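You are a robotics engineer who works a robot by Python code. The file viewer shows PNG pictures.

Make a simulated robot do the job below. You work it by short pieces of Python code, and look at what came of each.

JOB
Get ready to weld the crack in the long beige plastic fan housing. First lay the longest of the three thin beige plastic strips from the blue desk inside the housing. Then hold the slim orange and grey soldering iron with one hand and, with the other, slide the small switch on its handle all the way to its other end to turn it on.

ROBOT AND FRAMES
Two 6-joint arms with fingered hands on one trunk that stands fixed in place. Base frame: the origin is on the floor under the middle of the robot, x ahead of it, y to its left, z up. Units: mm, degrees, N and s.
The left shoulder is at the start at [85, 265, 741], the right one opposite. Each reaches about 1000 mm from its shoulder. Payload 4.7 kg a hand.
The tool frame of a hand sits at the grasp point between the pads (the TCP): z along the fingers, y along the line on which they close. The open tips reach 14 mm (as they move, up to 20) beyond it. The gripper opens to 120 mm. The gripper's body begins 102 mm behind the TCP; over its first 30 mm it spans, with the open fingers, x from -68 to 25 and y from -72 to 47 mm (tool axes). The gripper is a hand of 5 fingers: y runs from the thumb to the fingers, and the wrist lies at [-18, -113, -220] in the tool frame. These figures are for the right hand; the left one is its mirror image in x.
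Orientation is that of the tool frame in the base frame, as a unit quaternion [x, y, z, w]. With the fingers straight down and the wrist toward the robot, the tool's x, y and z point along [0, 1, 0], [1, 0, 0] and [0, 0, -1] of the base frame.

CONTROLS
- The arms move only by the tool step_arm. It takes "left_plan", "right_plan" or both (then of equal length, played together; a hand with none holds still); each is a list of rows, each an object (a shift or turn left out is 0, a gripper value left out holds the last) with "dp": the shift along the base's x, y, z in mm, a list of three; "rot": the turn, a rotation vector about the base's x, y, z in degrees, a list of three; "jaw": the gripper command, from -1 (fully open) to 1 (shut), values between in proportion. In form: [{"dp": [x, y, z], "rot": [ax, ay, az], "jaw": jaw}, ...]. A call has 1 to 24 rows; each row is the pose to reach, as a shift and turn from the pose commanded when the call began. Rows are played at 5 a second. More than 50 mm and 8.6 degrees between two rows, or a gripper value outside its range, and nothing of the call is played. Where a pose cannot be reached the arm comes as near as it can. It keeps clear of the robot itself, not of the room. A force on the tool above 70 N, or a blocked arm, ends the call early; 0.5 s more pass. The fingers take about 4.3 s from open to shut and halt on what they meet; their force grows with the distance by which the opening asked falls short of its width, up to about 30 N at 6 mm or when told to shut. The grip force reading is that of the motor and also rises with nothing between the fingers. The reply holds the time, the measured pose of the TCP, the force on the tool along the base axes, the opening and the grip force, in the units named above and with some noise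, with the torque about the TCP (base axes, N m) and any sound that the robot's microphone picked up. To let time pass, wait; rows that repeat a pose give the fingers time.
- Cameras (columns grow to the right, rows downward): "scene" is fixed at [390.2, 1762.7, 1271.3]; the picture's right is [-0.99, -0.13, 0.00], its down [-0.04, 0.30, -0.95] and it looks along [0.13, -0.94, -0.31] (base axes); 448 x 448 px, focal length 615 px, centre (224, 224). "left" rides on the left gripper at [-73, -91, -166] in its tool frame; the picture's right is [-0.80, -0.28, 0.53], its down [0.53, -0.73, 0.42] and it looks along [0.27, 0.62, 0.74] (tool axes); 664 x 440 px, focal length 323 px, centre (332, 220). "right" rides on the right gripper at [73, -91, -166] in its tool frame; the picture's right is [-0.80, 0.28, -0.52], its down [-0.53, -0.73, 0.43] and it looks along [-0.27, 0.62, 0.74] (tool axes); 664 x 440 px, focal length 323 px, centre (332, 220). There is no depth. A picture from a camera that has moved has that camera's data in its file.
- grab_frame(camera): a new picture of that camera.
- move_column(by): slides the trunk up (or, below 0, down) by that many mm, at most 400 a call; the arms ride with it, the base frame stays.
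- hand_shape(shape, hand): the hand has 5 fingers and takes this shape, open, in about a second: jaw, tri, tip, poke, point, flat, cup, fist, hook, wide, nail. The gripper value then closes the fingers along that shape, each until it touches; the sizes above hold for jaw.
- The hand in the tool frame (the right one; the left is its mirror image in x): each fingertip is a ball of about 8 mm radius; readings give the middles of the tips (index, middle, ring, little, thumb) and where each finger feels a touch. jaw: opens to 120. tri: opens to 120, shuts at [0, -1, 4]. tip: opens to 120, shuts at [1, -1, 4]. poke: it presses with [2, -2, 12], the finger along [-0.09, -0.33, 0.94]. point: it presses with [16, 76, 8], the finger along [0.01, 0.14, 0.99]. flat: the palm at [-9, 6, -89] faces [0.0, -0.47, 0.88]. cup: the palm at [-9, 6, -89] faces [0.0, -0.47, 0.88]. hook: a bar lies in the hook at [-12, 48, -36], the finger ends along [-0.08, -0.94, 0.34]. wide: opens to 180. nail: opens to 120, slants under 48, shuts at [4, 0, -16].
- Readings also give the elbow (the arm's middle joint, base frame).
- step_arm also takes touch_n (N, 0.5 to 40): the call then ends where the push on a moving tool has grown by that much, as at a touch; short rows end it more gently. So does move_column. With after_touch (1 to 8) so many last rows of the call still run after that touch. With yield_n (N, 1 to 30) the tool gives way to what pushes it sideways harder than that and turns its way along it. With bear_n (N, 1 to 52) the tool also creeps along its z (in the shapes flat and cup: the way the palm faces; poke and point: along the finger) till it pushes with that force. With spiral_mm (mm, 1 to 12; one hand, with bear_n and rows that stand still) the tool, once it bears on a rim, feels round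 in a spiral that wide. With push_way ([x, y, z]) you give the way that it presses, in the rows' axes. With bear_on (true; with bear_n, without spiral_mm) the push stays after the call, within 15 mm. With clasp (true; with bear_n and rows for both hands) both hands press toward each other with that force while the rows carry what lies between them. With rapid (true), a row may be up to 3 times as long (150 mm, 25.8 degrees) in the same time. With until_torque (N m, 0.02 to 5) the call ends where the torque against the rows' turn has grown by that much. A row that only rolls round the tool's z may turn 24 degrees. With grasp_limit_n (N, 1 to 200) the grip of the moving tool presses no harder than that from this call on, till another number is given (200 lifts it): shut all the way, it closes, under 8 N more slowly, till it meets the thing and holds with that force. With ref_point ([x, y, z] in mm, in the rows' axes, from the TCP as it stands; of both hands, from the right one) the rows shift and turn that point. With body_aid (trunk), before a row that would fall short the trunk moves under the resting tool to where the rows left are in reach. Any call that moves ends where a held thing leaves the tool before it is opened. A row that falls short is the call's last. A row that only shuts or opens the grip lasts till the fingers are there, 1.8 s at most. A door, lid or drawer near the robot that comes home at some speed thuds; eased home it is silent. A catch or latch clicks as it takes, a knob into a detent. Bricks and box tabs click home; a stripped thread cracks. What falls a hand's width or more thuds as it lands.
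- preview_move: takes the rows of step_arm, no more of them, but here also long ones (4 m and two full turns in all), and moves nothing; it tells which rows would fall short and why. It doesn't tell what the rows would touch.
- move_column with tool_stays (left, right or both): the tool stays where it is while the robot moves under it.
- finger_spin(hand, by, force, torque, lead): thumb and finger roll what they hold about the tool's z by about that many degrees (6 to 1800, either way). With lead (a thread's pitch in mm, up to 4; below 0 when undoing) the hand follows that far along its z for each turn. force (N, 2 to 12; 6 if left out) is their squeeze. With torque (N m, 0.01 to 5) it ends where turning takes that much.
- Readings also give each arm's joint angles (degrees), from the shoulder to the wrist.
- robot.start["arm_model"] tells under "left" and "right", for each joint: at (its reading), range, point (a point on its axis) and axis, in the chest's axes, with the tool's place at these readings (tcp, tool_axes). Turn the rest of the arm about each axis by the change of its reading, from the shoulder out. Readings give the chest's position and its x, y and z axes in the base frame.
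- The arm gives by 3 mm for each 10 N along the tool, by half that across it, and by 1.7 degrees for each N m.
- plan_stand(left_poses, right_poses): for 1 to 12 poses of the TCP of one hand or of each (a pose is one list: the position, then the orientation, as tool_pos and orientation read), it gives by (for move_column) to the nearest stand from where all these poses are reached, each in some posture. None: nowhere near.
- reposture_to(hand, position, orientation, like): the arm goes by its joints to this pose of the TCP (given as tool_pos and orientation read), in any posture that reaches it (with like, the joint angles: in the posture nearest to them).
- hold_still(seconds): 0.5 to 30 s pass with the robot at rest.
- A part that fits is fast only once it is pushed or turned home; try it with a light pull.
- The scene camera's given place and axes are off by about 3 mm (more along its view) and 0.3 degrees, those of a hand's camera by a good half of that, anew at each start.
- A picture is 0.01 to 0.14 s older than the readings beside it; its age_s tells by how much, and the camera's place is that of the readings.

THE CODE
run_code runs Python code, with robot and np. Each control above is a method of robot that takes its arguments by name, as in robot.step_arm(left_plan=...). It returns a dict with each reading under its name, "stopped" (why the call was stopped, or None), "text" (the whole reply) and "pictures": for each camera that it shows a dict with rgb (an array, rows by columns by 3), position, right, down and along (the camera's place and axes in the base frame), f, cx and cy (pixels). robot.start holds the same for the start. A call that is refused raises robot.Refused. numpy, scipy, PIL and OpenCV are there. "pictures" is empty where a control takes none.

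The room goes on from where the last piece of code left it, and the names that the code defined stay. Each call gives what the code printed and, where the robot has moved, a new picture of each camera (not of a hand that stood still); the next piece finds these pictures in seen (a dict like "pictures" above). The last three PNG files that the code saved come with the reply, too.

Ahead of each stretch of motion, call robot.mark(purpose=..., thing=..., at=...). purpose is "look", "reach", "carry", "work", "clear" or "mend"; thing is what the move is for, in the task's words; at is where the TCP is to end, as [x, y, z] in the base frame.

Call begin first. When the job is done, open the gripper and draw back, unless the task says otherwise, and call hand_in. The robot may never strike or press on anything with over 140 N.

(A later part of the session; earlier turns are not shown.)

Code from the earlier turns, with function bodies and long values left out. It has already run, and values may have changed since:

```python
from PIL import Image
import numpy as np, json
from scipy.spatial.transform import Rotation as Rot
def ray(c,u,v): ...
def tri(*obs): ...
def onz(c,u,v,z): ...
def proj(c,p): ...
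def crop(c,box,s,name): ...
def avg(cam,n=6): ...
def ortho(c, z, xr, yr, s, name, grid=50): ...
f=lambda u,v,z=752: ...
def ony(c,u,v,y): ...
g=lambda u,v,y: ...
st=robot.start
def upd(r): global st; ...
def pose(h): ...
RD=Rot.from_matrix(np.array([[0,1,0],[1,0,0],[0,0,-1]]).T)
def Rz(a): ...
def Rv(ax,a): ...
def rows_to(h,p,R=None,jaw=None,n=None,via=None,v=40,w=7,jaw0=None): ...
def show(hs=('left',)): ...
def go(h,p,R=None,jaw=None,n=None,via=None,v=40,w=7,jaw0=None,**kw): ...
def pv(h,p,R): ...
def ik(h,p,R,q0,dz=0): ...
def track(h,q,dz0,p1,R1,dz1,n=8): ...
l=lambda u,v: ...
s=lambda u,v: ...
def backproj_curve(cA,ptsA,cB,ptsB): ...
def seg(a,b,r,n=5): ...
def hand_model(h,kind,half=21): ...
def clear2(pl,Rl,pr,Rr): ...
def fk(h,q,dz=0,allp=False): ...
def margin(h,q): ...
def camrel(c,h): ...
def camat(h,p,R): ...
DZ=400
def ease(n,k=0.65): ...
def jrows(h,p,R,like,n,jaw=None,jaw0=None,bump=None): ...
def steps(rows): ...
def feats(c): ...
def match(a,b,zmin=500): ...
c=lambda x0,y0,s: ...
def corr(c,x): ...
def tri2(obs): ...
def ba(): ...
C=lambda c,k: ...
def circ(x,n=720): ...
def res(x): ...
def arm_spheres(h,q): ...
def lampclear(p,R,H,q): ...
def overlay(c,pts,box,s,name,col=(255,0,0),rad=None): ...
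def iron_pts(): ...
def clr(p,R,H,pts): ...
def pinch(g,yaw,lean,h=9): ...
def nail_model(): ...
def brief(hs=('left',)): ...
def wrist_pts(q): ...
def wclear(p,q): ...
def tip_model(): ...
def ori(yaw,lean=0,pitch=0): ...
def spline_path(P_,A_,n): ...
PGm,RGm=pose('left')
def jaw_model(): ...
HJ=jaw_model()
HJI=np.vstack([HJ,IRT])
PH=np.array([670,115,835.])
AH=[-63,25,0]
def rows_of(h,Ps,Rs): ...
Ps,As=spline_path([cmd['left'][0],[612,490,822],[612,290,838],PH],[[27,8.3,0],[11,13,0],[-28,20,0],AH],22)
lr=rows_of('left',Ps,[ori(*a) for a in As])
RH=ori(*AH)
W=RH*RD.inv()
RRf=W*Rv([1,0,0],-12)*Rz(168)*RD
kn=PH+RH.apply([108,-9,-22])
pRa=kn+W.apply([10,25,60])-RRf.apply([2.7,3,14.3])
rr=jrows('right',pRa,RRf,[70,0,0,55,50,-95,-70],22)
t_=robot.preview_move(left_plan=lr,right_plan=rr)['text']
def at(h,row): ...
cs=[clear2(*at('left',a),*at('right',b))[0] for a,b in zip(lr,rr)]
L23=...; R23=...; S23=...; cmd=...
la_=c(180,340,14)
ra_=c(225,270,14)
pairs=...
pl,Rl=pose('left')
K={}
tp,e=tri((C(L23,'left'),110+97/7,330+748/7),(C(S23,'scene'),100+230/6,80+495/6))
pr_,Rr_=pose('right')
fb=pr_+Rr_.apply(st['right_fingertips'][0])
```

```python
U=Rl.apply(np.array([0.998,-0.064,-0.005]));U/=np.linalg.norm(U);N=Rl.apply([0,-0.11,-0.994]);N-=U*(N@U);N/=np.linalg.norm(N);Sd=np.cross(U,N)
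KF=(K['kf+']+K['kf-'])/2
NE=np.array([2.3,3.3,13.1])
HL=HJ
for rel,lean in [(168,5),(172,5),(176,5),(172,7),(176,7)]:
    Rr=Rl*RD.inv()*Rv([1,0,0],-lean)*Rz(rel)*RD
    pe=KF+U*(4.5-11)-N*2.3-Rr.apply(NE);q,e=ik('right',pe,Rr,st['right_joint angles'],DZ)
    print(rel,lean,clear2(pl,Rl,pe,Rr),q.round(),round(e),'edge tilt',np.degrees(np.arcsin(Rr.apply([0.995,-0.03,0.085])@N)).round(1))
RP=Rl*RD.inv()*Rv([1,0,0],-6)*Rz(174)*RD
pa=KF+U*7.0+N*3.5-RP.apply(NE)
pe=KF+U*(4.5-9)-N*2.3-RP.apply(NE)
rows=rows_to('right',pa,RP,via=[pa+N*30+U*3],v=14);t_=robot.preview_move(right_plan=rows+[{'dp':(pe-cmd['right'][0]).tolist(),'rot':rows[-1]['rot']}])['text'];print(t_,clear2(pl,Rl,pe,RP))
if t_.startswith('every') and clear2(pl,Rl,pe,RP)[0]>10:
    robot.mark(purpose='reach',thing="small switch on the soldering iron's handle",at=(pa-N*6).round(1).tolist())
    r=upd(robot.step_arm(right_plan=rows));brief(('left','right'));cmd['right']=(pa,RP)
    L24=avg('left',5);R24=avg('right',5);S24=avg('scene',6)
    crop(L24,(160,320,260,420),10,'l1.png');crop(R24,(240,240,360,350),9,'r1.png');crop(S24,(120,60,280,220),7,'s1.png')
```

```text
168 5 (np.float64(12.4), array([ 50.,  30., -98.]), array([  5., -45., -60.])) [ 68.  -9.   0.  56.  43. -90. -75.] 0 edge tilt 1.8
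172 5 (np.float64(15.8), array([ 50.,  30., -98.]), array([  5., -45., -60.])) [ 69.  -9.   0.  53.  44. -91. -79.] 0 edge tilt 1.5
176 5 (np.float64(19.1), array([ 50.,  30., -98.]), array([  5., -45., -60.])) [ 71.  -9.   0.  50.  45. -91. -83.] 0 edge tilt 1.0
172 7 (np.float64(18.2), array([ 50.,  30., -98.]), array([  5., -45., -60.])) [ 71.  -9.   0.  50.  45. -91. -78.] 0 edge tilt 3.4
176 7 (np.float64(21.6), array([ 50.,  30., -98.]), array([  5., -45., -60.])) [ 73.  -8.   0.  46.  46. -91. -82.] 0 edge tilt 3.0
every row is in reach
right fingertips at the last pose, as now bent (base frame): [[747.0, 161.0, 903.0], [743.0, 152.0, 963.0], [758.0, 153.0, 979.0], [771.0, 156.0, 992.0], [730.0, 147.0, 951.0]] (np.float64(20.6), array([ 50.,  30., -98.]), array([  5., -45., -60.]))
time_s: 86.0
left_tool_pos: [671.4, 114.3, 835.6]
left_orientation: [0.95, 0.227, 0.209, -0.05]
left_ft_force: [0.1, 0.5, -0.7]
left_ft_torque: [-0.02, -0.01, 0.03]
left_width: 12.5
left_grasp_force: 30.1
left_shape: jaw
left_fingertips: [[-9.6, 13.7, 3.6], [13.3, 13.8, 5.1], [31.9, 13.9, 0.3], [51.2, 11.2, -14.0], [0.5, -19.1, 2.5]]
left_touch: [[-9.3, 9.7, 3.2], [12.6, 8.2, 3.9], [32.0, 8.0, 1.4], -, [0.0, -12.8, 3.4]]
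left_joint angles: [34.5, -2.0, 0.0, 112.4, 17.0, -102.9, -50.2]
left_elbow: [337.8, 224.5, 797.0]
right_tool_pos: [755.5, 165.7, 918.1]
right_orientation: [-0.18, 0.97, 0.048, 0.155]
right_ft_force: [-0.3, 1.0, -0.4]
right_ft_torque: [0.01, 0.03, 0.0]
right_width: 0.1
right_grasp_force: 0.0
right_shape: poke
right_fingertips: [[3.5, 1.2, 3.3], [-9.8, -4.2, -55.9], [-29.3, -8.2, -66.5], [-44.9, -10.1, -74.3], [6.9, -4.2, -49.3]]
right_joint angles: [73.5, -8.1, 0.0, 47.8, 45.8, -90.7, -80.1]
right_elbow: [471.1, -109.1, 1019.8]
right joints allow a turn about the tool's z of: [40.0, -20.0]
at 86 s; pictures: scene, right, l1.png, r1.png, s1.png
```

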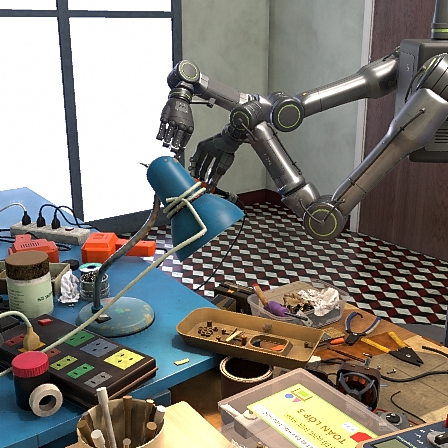

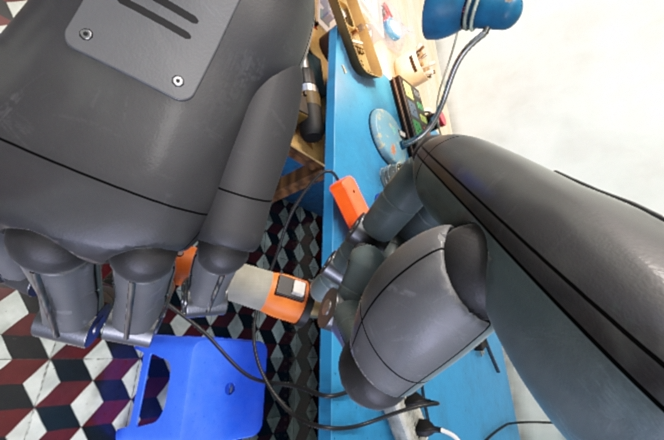

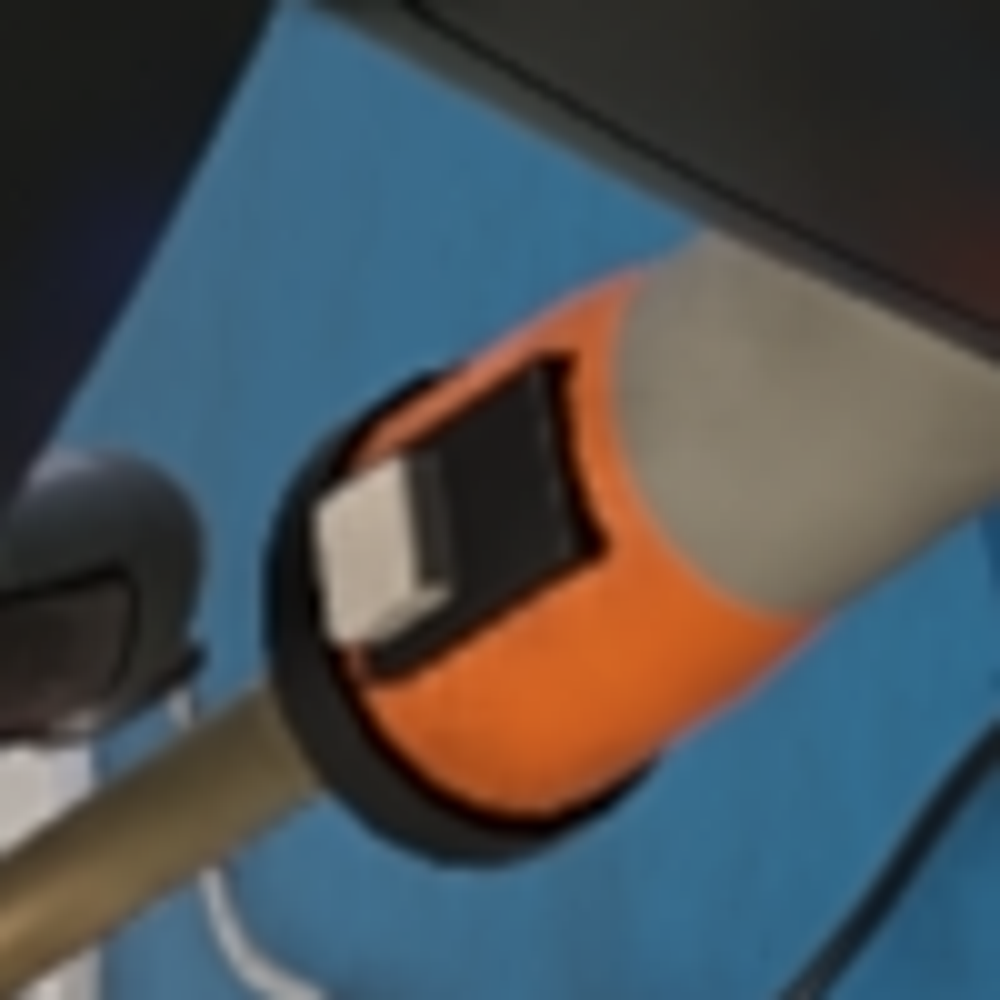

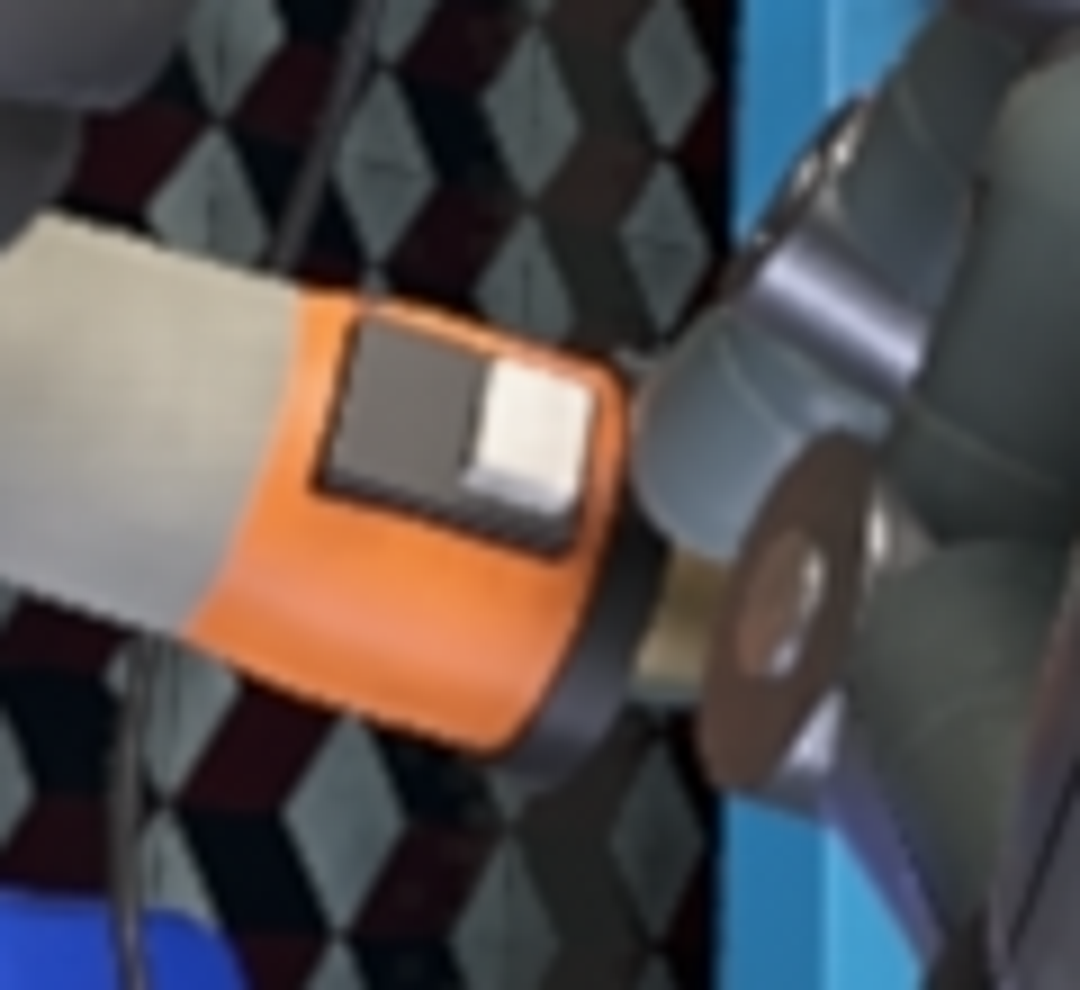

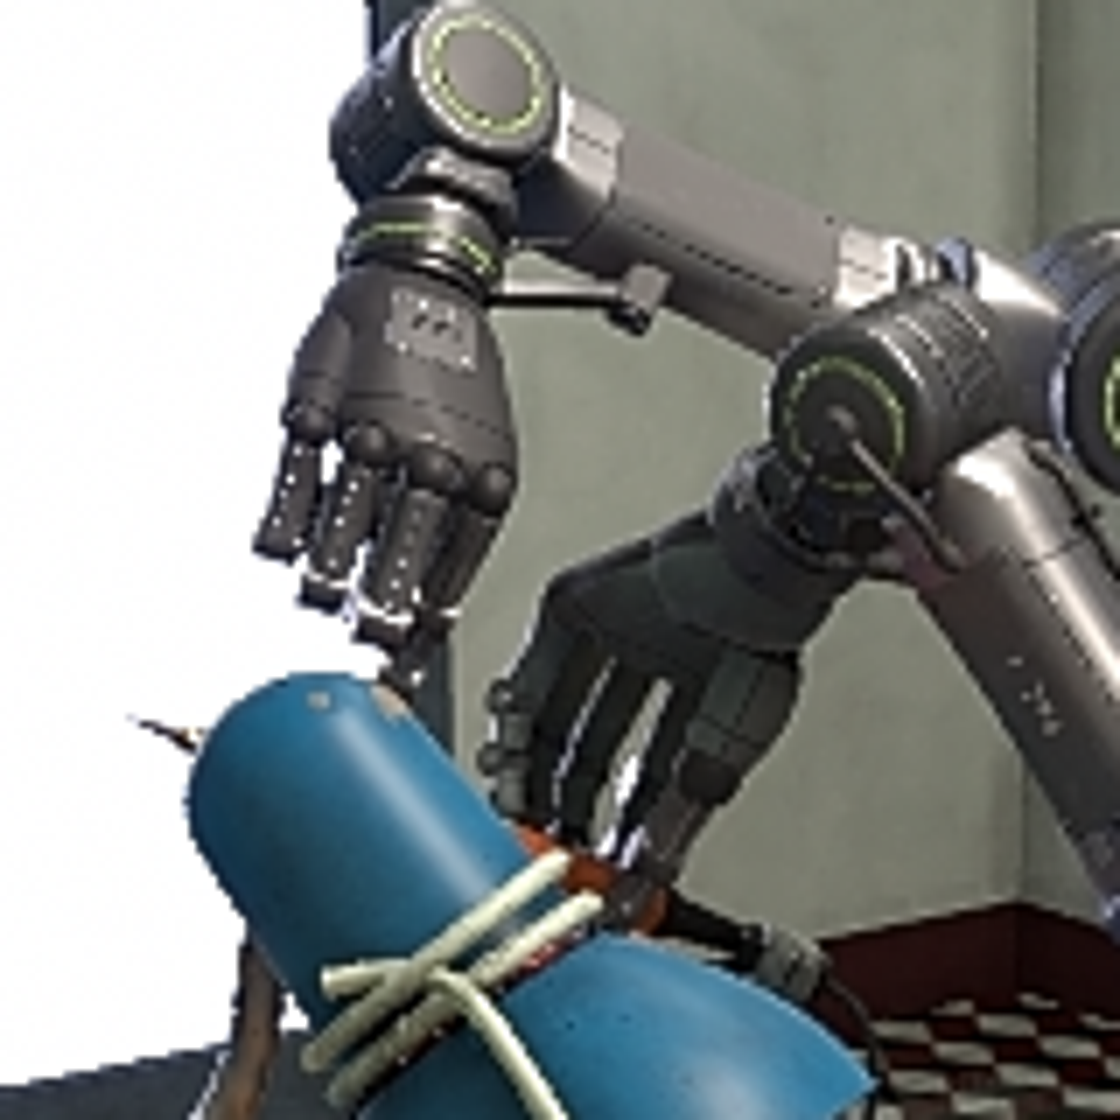

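```python
lb=c(160,320,10);rb=c(240,240,9);VL,VR=C(L24,'left'),C(R24,'right')
kfp=tri((VL,*lb(313,502)),(VR,*rb(578,490)));kfm=tri((VL,*lb(331,642)),(VR,*rb(598,385)));print(kfp,kfm,K['kf+'],K['kf-'])
KF2=(kfp[0]+kfm[0])/2
usn=lambda p:np.array([(p-KF2)@U,(p-KF2)@Sd,(p-KF2)@N]).round(1)
print('knob + corner',usn(kfp[0]))
b_=tri((VL,*lb(92,570)),(VR,*rb(745,447)));print('ball seen',usn(b_[0]),b_[1])
pr_,Rr_=pose('right');print('ball read',usn(pr_+Rr_.apply([3,0.8,4])),'NE',usn(pr_+Rr_.apply(NE)))
cor=pr_+Rr_.apply([6.8,4.7,13.5]);print('corner',usn(cor),(proj(VL,cor)-[160,320])*10)
o,d=ray(VL,*lb(198,660));
for uu in (2,3,4,5):
    t=(uu-(o-KF2)@U)/(d@U);print(usn(o+d*t))
```

```text
(array([754.3, 164. , 897.9]), [0.1, 0.1]) (array([750.6, 171.9, 896.8]), [0.1, 0.1]) [753.5 163.6 898. ] [749.5 171.4 896.9]
knob + corner [-0.2  4.4  0.1]
ball seen [ 7.6  3.7 11.1] [0.5, 0.5]
ball read [ 6.8  4.3 14. ] NE [6.9 0.8 5.2]
corner [ 2.7 -1.3  5.6] [221.64084404 616.01582396]
[ 2.  -4.2  8.3]
[ 3.  -3.8  7.5]
[ 4.  -3.4  6.6]
[ 5.  -3.   5.7]
at 86 s; pictures: none, as the robot has not moved
```

```python
rows=[{'dp':(-N*z+(Sd*0.5-U*0.3)*min(1,z/3)).tolist()} for z in (1.5,3,4.2,5.2,6.1,7)]
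r=upd(robot.step_arm(right_plan=rows,touch_n=1.5));brief(('right',))
def look2(tag=''):
    global Lc,Rc
    Lc=avg('left',5);Rc=avg('right',5)
    crop(Lc,(160,320,260,420),10,'l1.png');crop(Rc,(240,240,360,350),9,'r1.png')
    pr_,Rr_=pose('right');print('ball',usn(pr_+Rr_.apply(st['right_fingertips'][0])))
    if r.get('right_touch'):print('touch',[usn(pr_+Rr_.apply(x)) for x in r['right_touch'] if x is not None])
look2()
```

```text
time_s: 87.5
right_tool_pos: [757.8, 165.7, 910.6]
right_orientation: [-0.181, 0.97, 0.048, 0.155]
right_ft_force: [0.6, -0.2, -0.2]
right_ft_torque: [0.01, -0.01, -0.01]
right_width: 0.1
right_grasp_force: 0.0
right_shape: poke
right_fingertips: [[3.5, 1.2, 3.3], [-9.8, -4.2, -55.9], [-29.3, -8.2, -66.5], [-44.9, -10.1, -74.3], [6.9, -4.2, -49.3]]
right_joint angles: [73.6, -8.1, 0.0, 46.3, 45.9, -89.7, -81.1]
right_elbow: [470.6, -108.0, 1022.5]
right joints allow a turn about the tool's z of: [40.0, -20.0]
ball [5.1 4.  7.1]
at 88 s; pictures: scene, right, l1.png, r1.png
```

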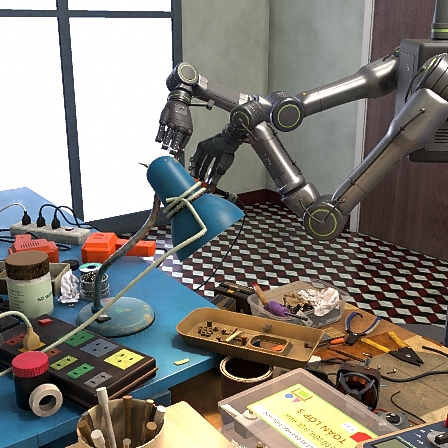

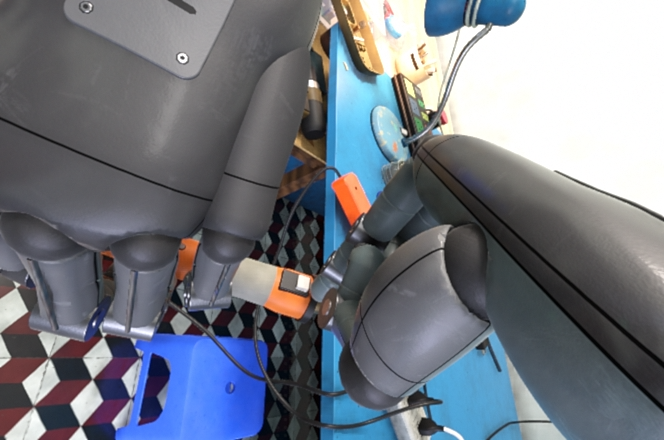

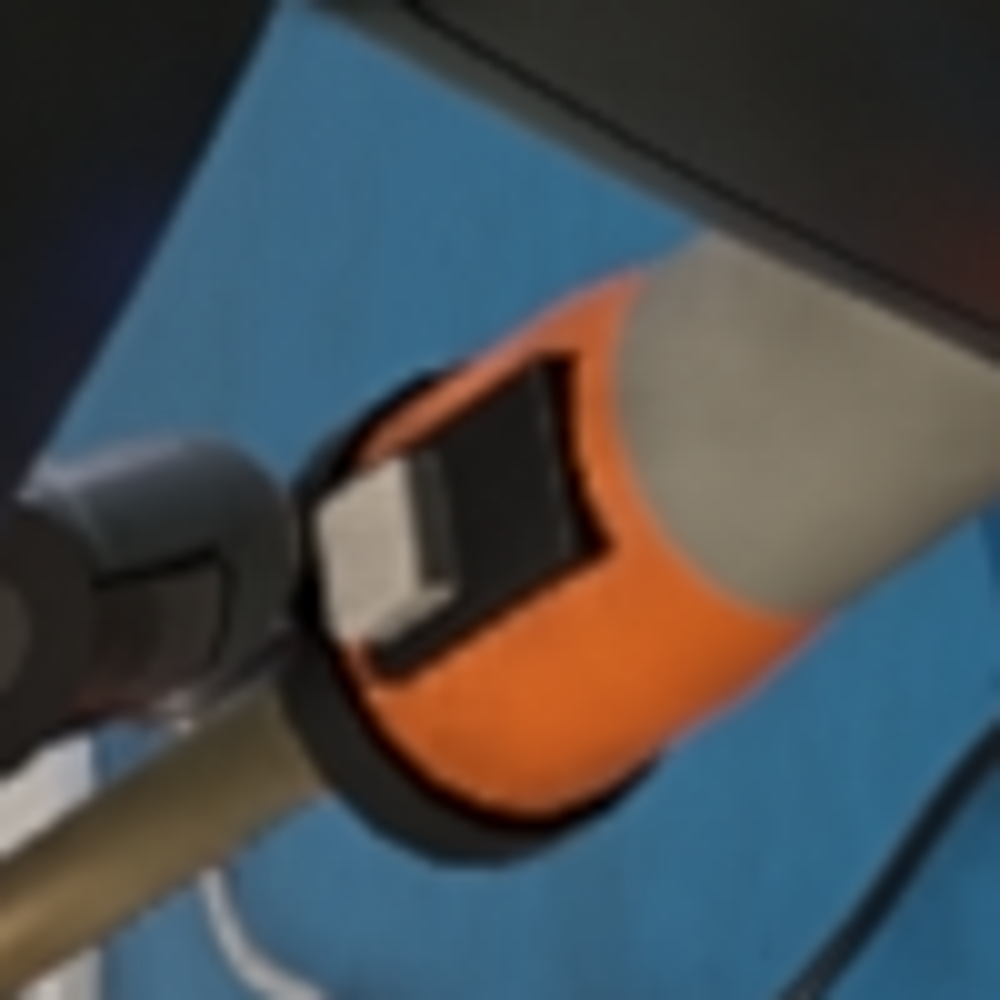

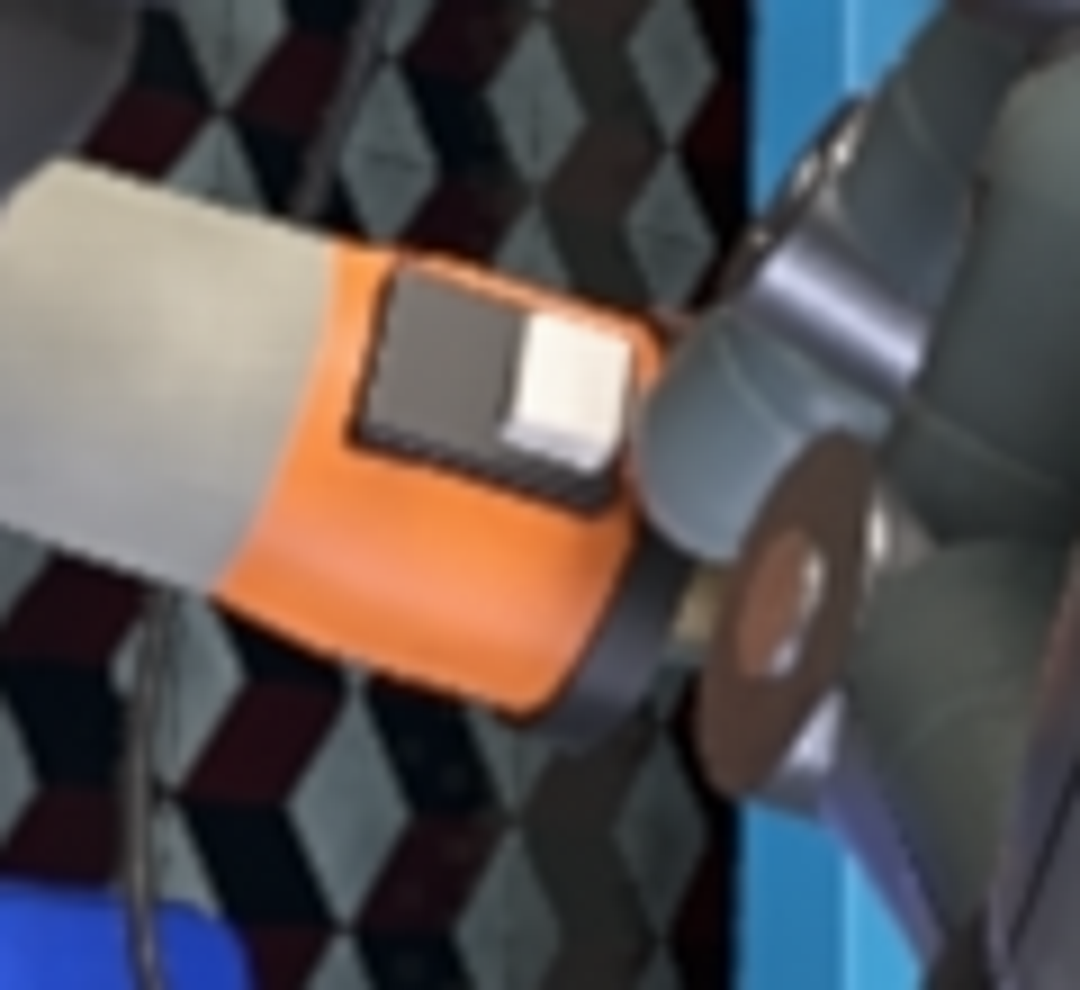

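```python
robot.mark(purpose='work',thing="small switch on the soldering iron's handle",at=(pose('right')[0]-U*13-N*1.8).round(1).tolist())
rows=[{'dp':(-N*1.5).tolist()}]+[{'dp':(-N*1.8-U*x).tolist()} for x in (1,2.5,4,5.5,7,8.5,10,11.5,13)]
r=upd(robot.step_arm(right_plan=rows,touch_n=7));brief(('left','right'))
look2()
```

```text
time_s: 90.0
left_tool_pos: [670.8, 115.0, 836.0]
left_orientation: [0.949, 0.228, 0.213, -0.053]
left_ft_force: [0.3, 0.3, -1.5]
left_ft_torque: [0.01, 0.01, 0.01]
left_width: 12.4
left_grasp_force: 30.1
left_shape: jaw
left_fingertips: [[-7.2, 13.8, 4.8], [11.3, 13.1, 4.8], [32.0, 12.0, -1.0], [51.2, 11.2, -14.0], [-2.4, -19.2, 3.2]]
left_touch: [[-9.0, 8.2, 3.7], [12.0, 6.8, 2.2], [31.1, 6.3, -0.3], -, [-1.2, -14.5, 3.0]]
left_joint angles: [34.4, -2.2, 0.0, 112.5, 16.4, -102.9, -50.7]
left_elbow: [335.9, 221.3, 797.4]
right_tool_pos: [749.2, 159.0, 905.0]
right_orientation: [-0.181, 0.97, 0.048, 0.155]
right_ft_force: [-0.5, 0.5, 0.8]
right_ft_torque: [0.04, -0.04, 0.0]
right_width: 0.1
right_grasp_force: 0.1
right_shape: poke
right_fingertips: [[3.5, 1.2, 3.3], [-9.8, -4.2, -55.9], [-29.3, -8.2, -66.5], [-44.9, -10.1, -74.3], [6.9, -4.2, -49.3]]
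right_joint angles: [70.8, -8.5, 0.0, 51.0, 44.8, -91.7, -80.1]
right_elbow: [464.0, -115.7, 1003.4]
right joints allow a turn about the tool's z of: [40.0, -20.0]
ball [-7.1  5.2  6.4]
at 90 s; pictures: scene, right, l1.png, r1.png
```

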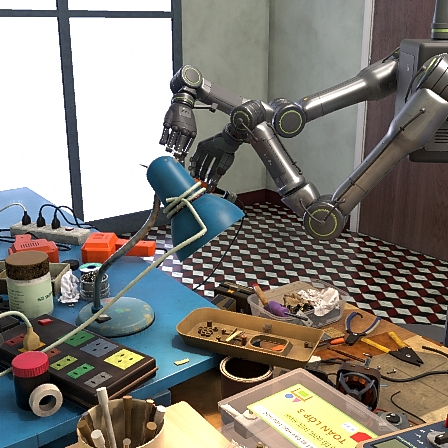

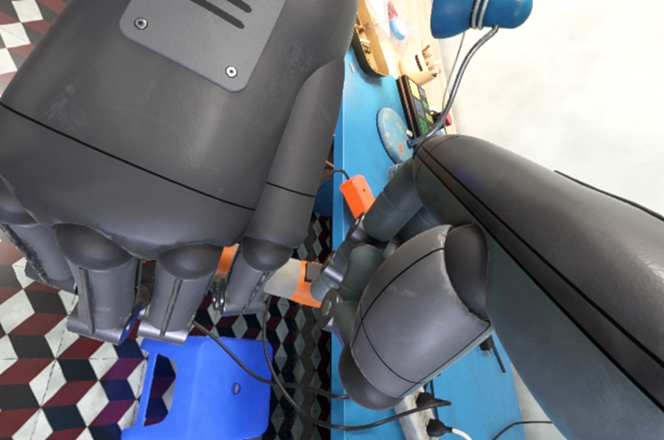

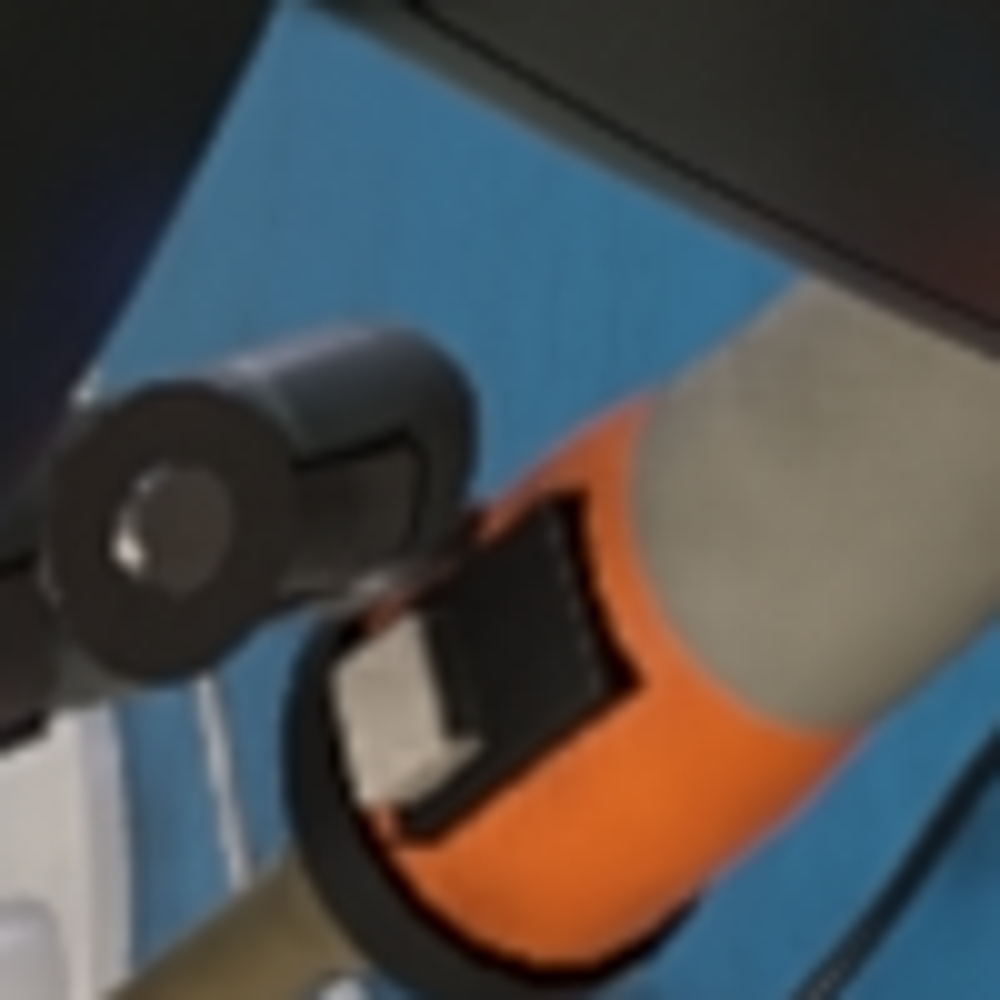

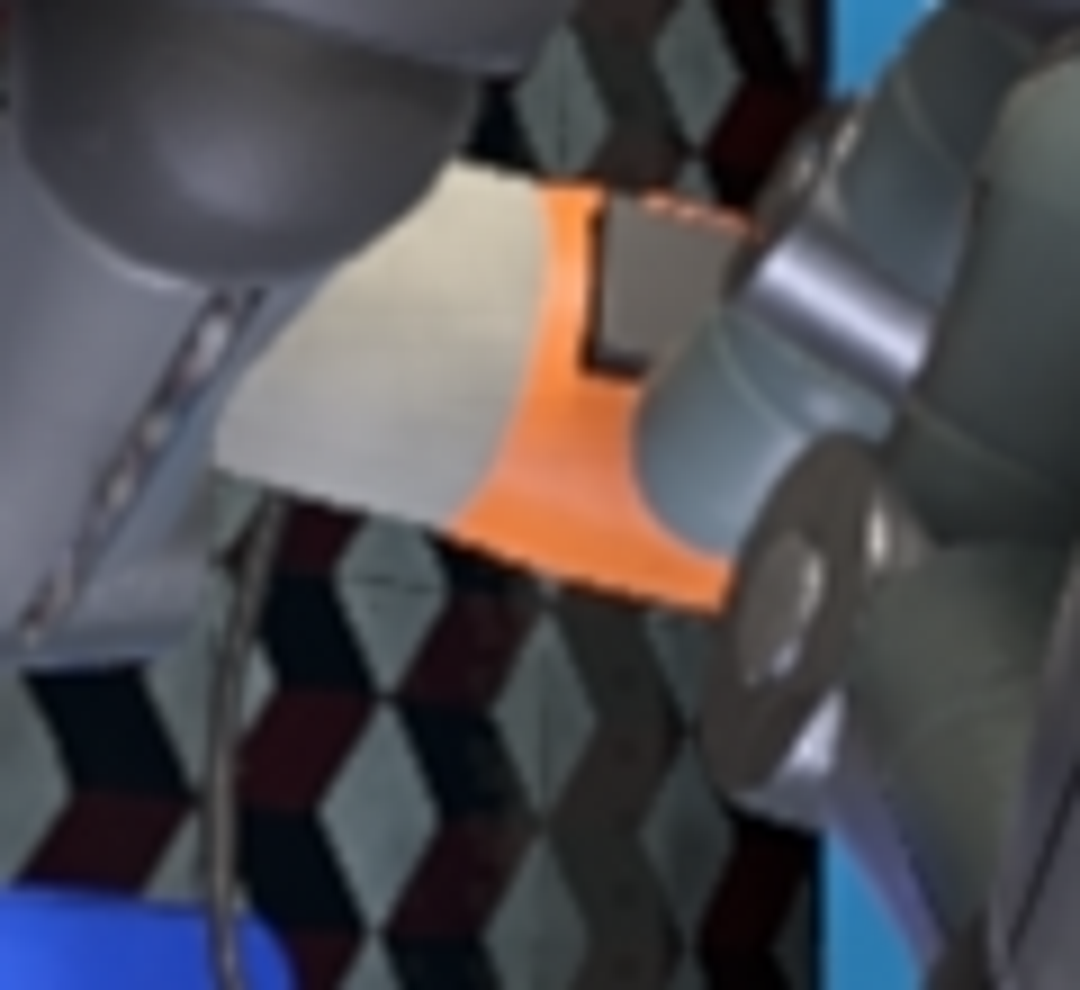

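```python
VL,VR=C(Lc,'left'),C(Rc,'right');pl,Rl=pose('left')
prp=tri((VL,*lb(550,503)),(VR,*rb(597,350)));prm=tri((VL,*lb(600,688)),(VR,*rb(608,203)))
print(prp,prm,Rl.inv().apply(prp[0]-pl),Rl.inv().apply(prm[0]-pl))
def onx(cam,uv,x):
    o,d=ray(cam,*uv);o=Rl.inv().apply(o-pl);d=Rl.inv().apply(d);return (o+d*(x-o[0])/d[0]).round(1)
for x in (110,111,112):print(x,onx(VL,lb(331,672),x+0.7),onx(VL,lb(363,808),x-0.7))
Sc=avg('scene',6);crop(Sc,(125,145,175,185),16,'s1.png');Image.fromarray(Lc['rgb']).save('l1.png')
for pit in (0,10,18,25):
    Rr=Rl*RD.inv()*Rv([1,0,0],-8)*Rz(176)*Rv([0,1,0],-pit)*RD
    pe=pl+Rl.apply([106,-20,-22])-Rr.apply([3,0.8,4]);q,e=ik('right',pe,Rr,st['right_joint angles'],DZ)
    print(pit,clear2(pl,Rl,pe,Rr),q.round(),round(e))
pr_,Rr_=pose('right');print('now',clear2(pl,Rl,pr_,Rr_))
```

```text
(array([739.6, 162. , 888.5]), [1.1, 1.1]) (array([733.3, 172.2, 886.5]), [1.0, 1.0]) [ 97.1536004  -10.73294117 -12.02796336] [ 95.40358576 -22.67543105 -10.59814372]
110 [110.7 -17.1 -18.9] [109.3 -25.5 -17.8]
111 [111.7 -16.7 -18. ] [110.3 -25.1 -16.9]
112 [112.7 -16.2 -17.2] [111.3 -24.7 -16.1]
0 (np.float64(22.1), array([ 50.,  30., -98.]), array([  5., -45., -60.])) [ 73.  -9.   0.  46.  45. -91. -82.] 0
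10 (np.float64(22.0), array([ 50.,  30., -98.]), array([  5., -45., -80.])) [ 73.  -7.   0.  42.  57. -89. -87.] 0
18 (np.float64(22.3), array([ 53.,  39., -70.]), array([  5., -45., -60.])) [ 74.  -5.   0.  36.  67. -87. -92.] 0
25 (np.float64(21.1), array([ 53.,  42., -60.]), array([  5., -45., -60.])) [  76.   -3.    0.   27.   75.  -87. -100.] 0
now (np.float64(21.6), array([ 50.,  30., -98.]), array([  5., -45., -60.]))
at 90 s; pictures: s1.png, l1.png
```

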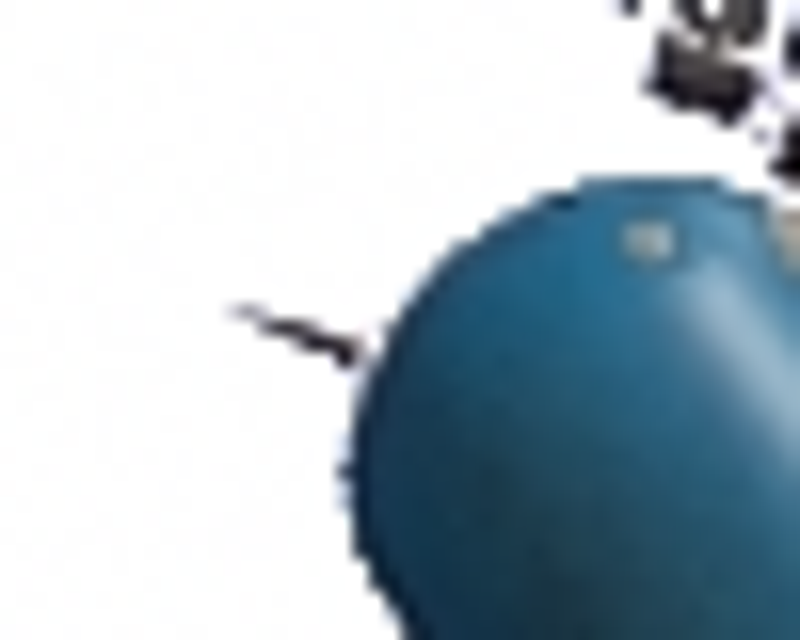

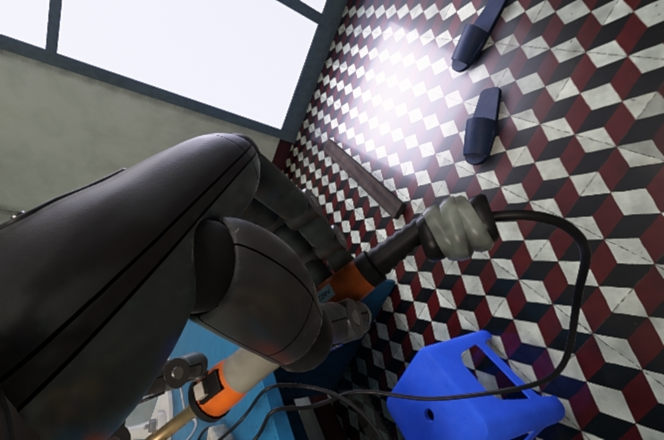

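```python
U=Rl.apply(np.array([0.991,-0.133,0]));U/=np.linalg.norm(U);N=Rl.apply([0,-0.11,-0.994]);N-=U*(N@U);N/=np.linalg.norm(N);Sd=np.cross(U,N)
KF2=pl+Rl.apply([112.5,-20,-16]);BC=np.array([3,0.8,4.3])
RP=Rl*RD.inv()*Rv([1,0,0],-8)*Rz(177)*Rv([0,1,0],-15)*RD
cmd['right']=pose('right');b0=pr_+Rr_.apply(BC);print(usn(b0))
W_=lambda u,s_,n:KF2+U*u+Sd*s_+N*n
u0=usn(b0);Ps,As=spline_path([b0,W_(u0[0]+3,u0[1]-1,11.5),W_(3,4,13),W_(7.5,0,11)],[[0],[0.25],[0.7],[1]],7)
rv=(RP*Rr_.inv()).as_rotvec();Rs=[Rot.from_rotvec(rv*a[0])*Rr_ for a in As];TPs=[p-R.apply(BC) for p,R in zip(Ps,Rs)]
rows=rows_of('right',TPs,Rs);t_=robot.preview_move(right_plan=rows)['text'];print(t_,steps(rows))
if t_.startswith('every'):
    robot.mark(purpose='mend',thing="small switch on the soldering iron's handle",at=(TPs[-1]-N*6).round(1).tolist())
    r=upd(robot.step_arm(right_plan=rows));brief(('right',));cmd['right']=(TPs[-1],RP)
    Lc=avg('left',5);Rc=avg('right',5)
    crop(Lc,(160,340,260,440),10,'l1.png');crop(Rc,(240,240,360,350),9,'r1.png')
```

```text
[-7.1 14.7  2.4]
every row is in reach
right fingertips at the last pose, as now bent (base frame): [[746.0, 179.0, 911.0], [751.0, 158.0, 969.0], [768.0, 158.0, 983.0], [781.0, 160.0, 994.0], [737.0, 154.0, 957.0]] (np.float64(5.5), np.float64(3.2))
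time_s: 93.0
right_tool_pos: [748.9, 178.4, 916.1]
right_orientation: [-0.223, 0.954, 0.165, 0.117]
right_ft_force: [-0.6, -0.6, -0.2]
right_ft_torque: [0.03, 0.02, 0.0]
right_width: 0.1
right_grasp_force: 0.1
right_shape: poke
right_fingertips: [[3.5, 1.2, 3.3], [-9.8, -4.2, -55.9], [-29.3, -8.2, -66.5], [-44.9, -10.1, -74.3], [6.9, -4.2, -49.3]]
right_joint angles: [76.6, -5.3, 0.0, 33.8, 63.8, -87.3, -91.7]
right_elbow: [484.3, -124.2, 1048.3]
right joints allow a turn about the tool's z of: [60.0, 0.0]
at 93 s; pictures: scene, right, l1.png, r1.png
```

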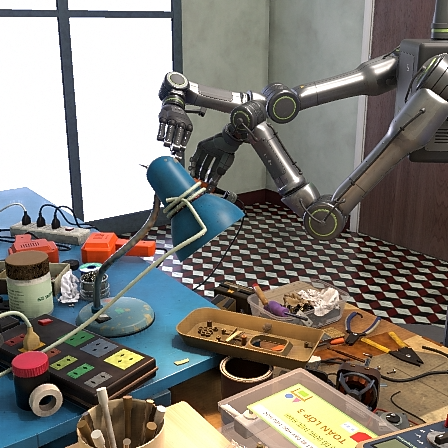

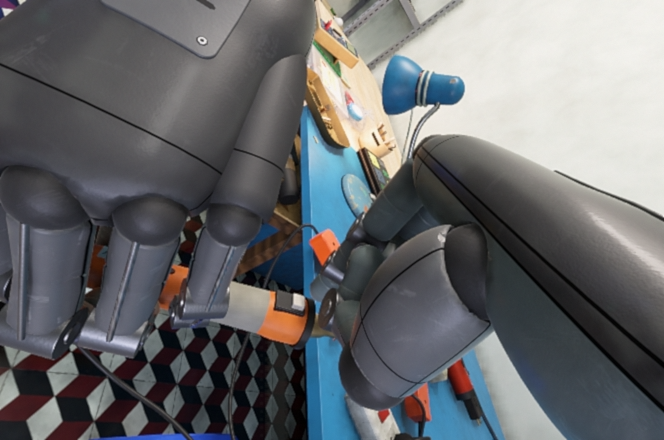

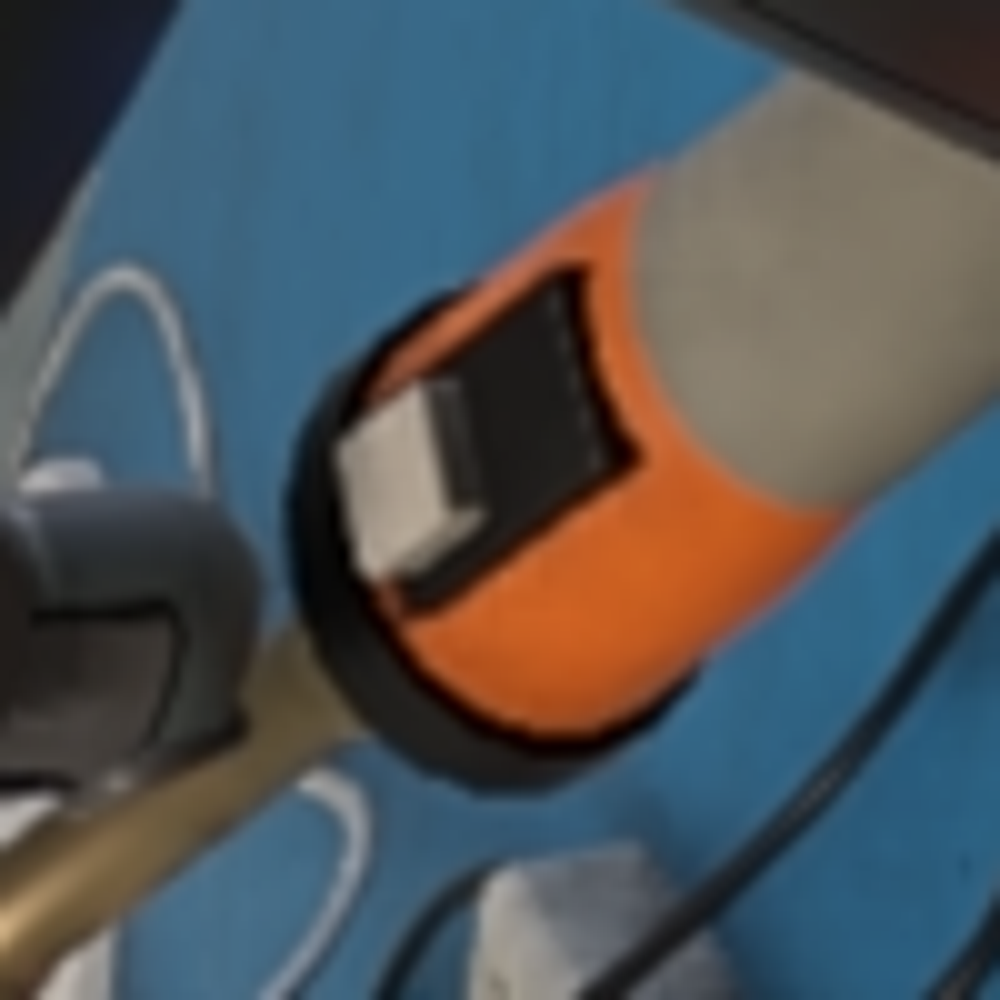

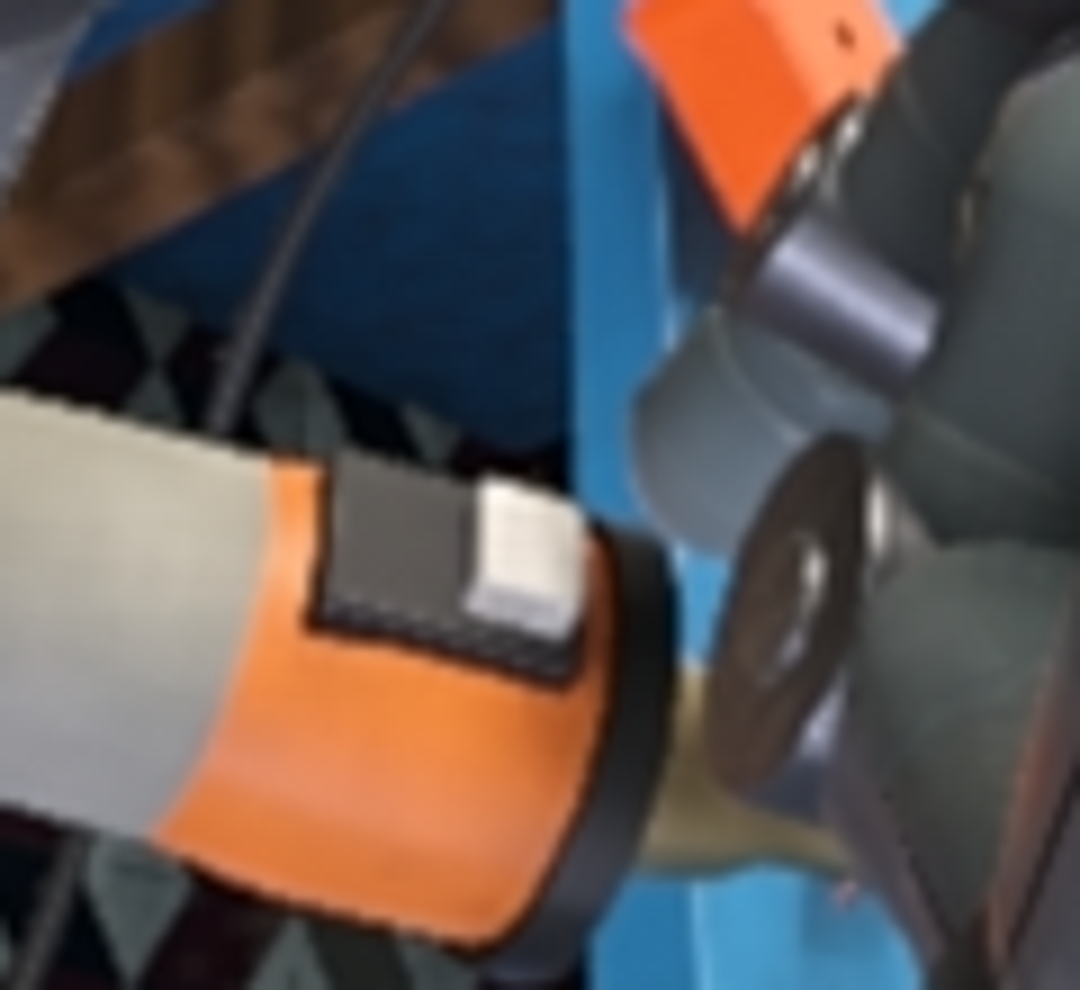

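```python
lb=c(160,340,10);VL,VR=C(Lc,'left'),C(Rc,'right')
kfp=tri((VL,*lb(333,445)),(VR,*rb(580,605)));kfm=tri((VL,*lb(364,584)),(VR,*rb(588,503)))
krp=tri((VL,*lb(420,382)),(VR,*rb(478,578)));krm=tri((VL,*lb(453,522)),(VR,*rb(483,474)))
prp=tri((VL,*lb(553,275)),(VR,*rb(322,590)));prm=tri((VL,*lb(602,462)),(VR,*rb(335,455)))
print(usn((kfp[0]+kfm[0])/2));KF2=(kfp[0]+kfm[0])/2
for x in (kfp,kfm,krp,krm,prp,prm):print(usn(x[0]),x[1])
b_=tri((VL,*lb(140,610)),(VR,*rb(745,447)));print('ball seen',usn(b_[0]),b_[1])
pr_,Rr_=pose('right');print('ball read',usn(pr_+Rr_.apply(BC)),'nail',usn(pr_+Rr_.apply([6.8,6,13.5])),usn(pr_+Rr_.apply([-2.2,6,12.8])))
print('finger dir',np.array([U,Sd,N])@Rr_.apply([-0.09,-0.33,0.94]))
```

```text
[ 0.7  2.  -1.6]
[-0.2  4.5  0.1] [0.7, 0.7]
[ 0.2 -4.5 -0.1] [0.3, 0.3]
[-7.8  4.3 -0.1] [0.5, 0.5]
[-7.7 -4.7 -0.2] [0.3, 0.3]
[-17.5   6.1  -3. ] [0.6, 0.6]
[-17.2  -6.1  -3.5] [0.5, 0.5]
ball seen [ 6.4 -2.1 11.3] [0.1, 0.1]
ball read [ 6.9 -3.1 12.4] nail [  3.5 -11.9   6.4] [ 12.3 -10.1   5.6]
finger dir [-0.06489298 -0.03368242 -0.99762438]
at 93 s; pictures: none, as the robot has not moved
```

```python
robot.mark(purpose='work',thing="small switch on the soldering iron's handle",at=(pose('right')[0]-U*13-N*8+Sd*2.5).round(1).tolist())
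D=lambda u,s_,n:{'dp':(U*u+Sd*s_+N*n).tolist()}
rows=[D(0.2,1.4,-1.5),D(0.3,2.5,-3.5),D(0,2.5,-5.3),D(-0.5,2.5,-6.5),D(-1.5,2.5,-7.3)]
r=upd(robot.step_arm(right_plan=rows,touch_n=4));brief(('left','right'))
def look2():
    global Lc,Rc
    Lc=avg('left',5);Rc=avg('right',5)
    crop(Lc,(160,340,260,440),10,'l1.png');crop(Rc,(240,240,360,350),9,'r1.png')
    pr_,Rr_=pose('right');print('ball',usn(pr_+Rr_.apply(st['right_fingertips'][0])),'F',(np.array([U,Sd,N])@st['right_ft_force']).round(1))
    if r.get('right_touch'):print('touch',[usn(pr_+Rr_.apply(x)) for x in r['right_touch'] if x is not None])
look2()
```

```text
time_s: 94.4
left_tool_pos: [670.7, 114.9, 835.9]
left_orientation: [0.949, 0.228, 0.213, -0.053]
left_ft_force: [0.5, 0.5, -1.8]
left_ft_torque: [0.0, 0.01, 0.04]
left_width: 12.4
left_grasp_force: 30.3
left_shape: jaw
left_fingertips: [[-7.2, 13.9, 4.8], [11.8, 14.4, 4.3], [32.1, 13.3, 0.4], [51.2, 11.2, -14.0], [0.4, -19.7, 2.1]]
left_touch: [[-7.7, 8.3, 4.1], [11.6, 8.0, 3.6], [30.7, 5.7, 0.4], -, [0.8, -13.2, 3.3]]
left_joint angles: [34.4, -2.2, 0.0, 112.5, 16.4, -102.9, -50.7]
left_elbow: [335.9, 221.3, 797.4]
right_tool_pos: [752.4, 176.3, 908.8]
right_orientation: [-0.223, 0.954, 0.165, 0.117]
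right_ft_force: [0.0, -0.2, 0.7]
right_ft_torque: [0.03, -0.03, 0.0]
right_width: 0.1
right_grasp_force: 0.0
right_shape: poke
right_fingertips: [[3.5, 1.2, 3.3], [-9.8, -4.2, -55.9], [-29.3, -8.2, -66.5], [-44.9, -10.1, -74.3], [6.9, -4.2, -49.3]]
right_joint angles: [77.1, -5.1, 0.0, 31.4, 64.1, -86.5, -93.4]
right_elbow: [483.1, -124.0, 1047.9]
right joints allow a turn about the tool's z of: [60.0, 0.0]
ball [ 5.  -0.7  5.8] F [0.2 0.3 0.6]
at 94 s; pictures: scene, right, l1.png, r1.png
```

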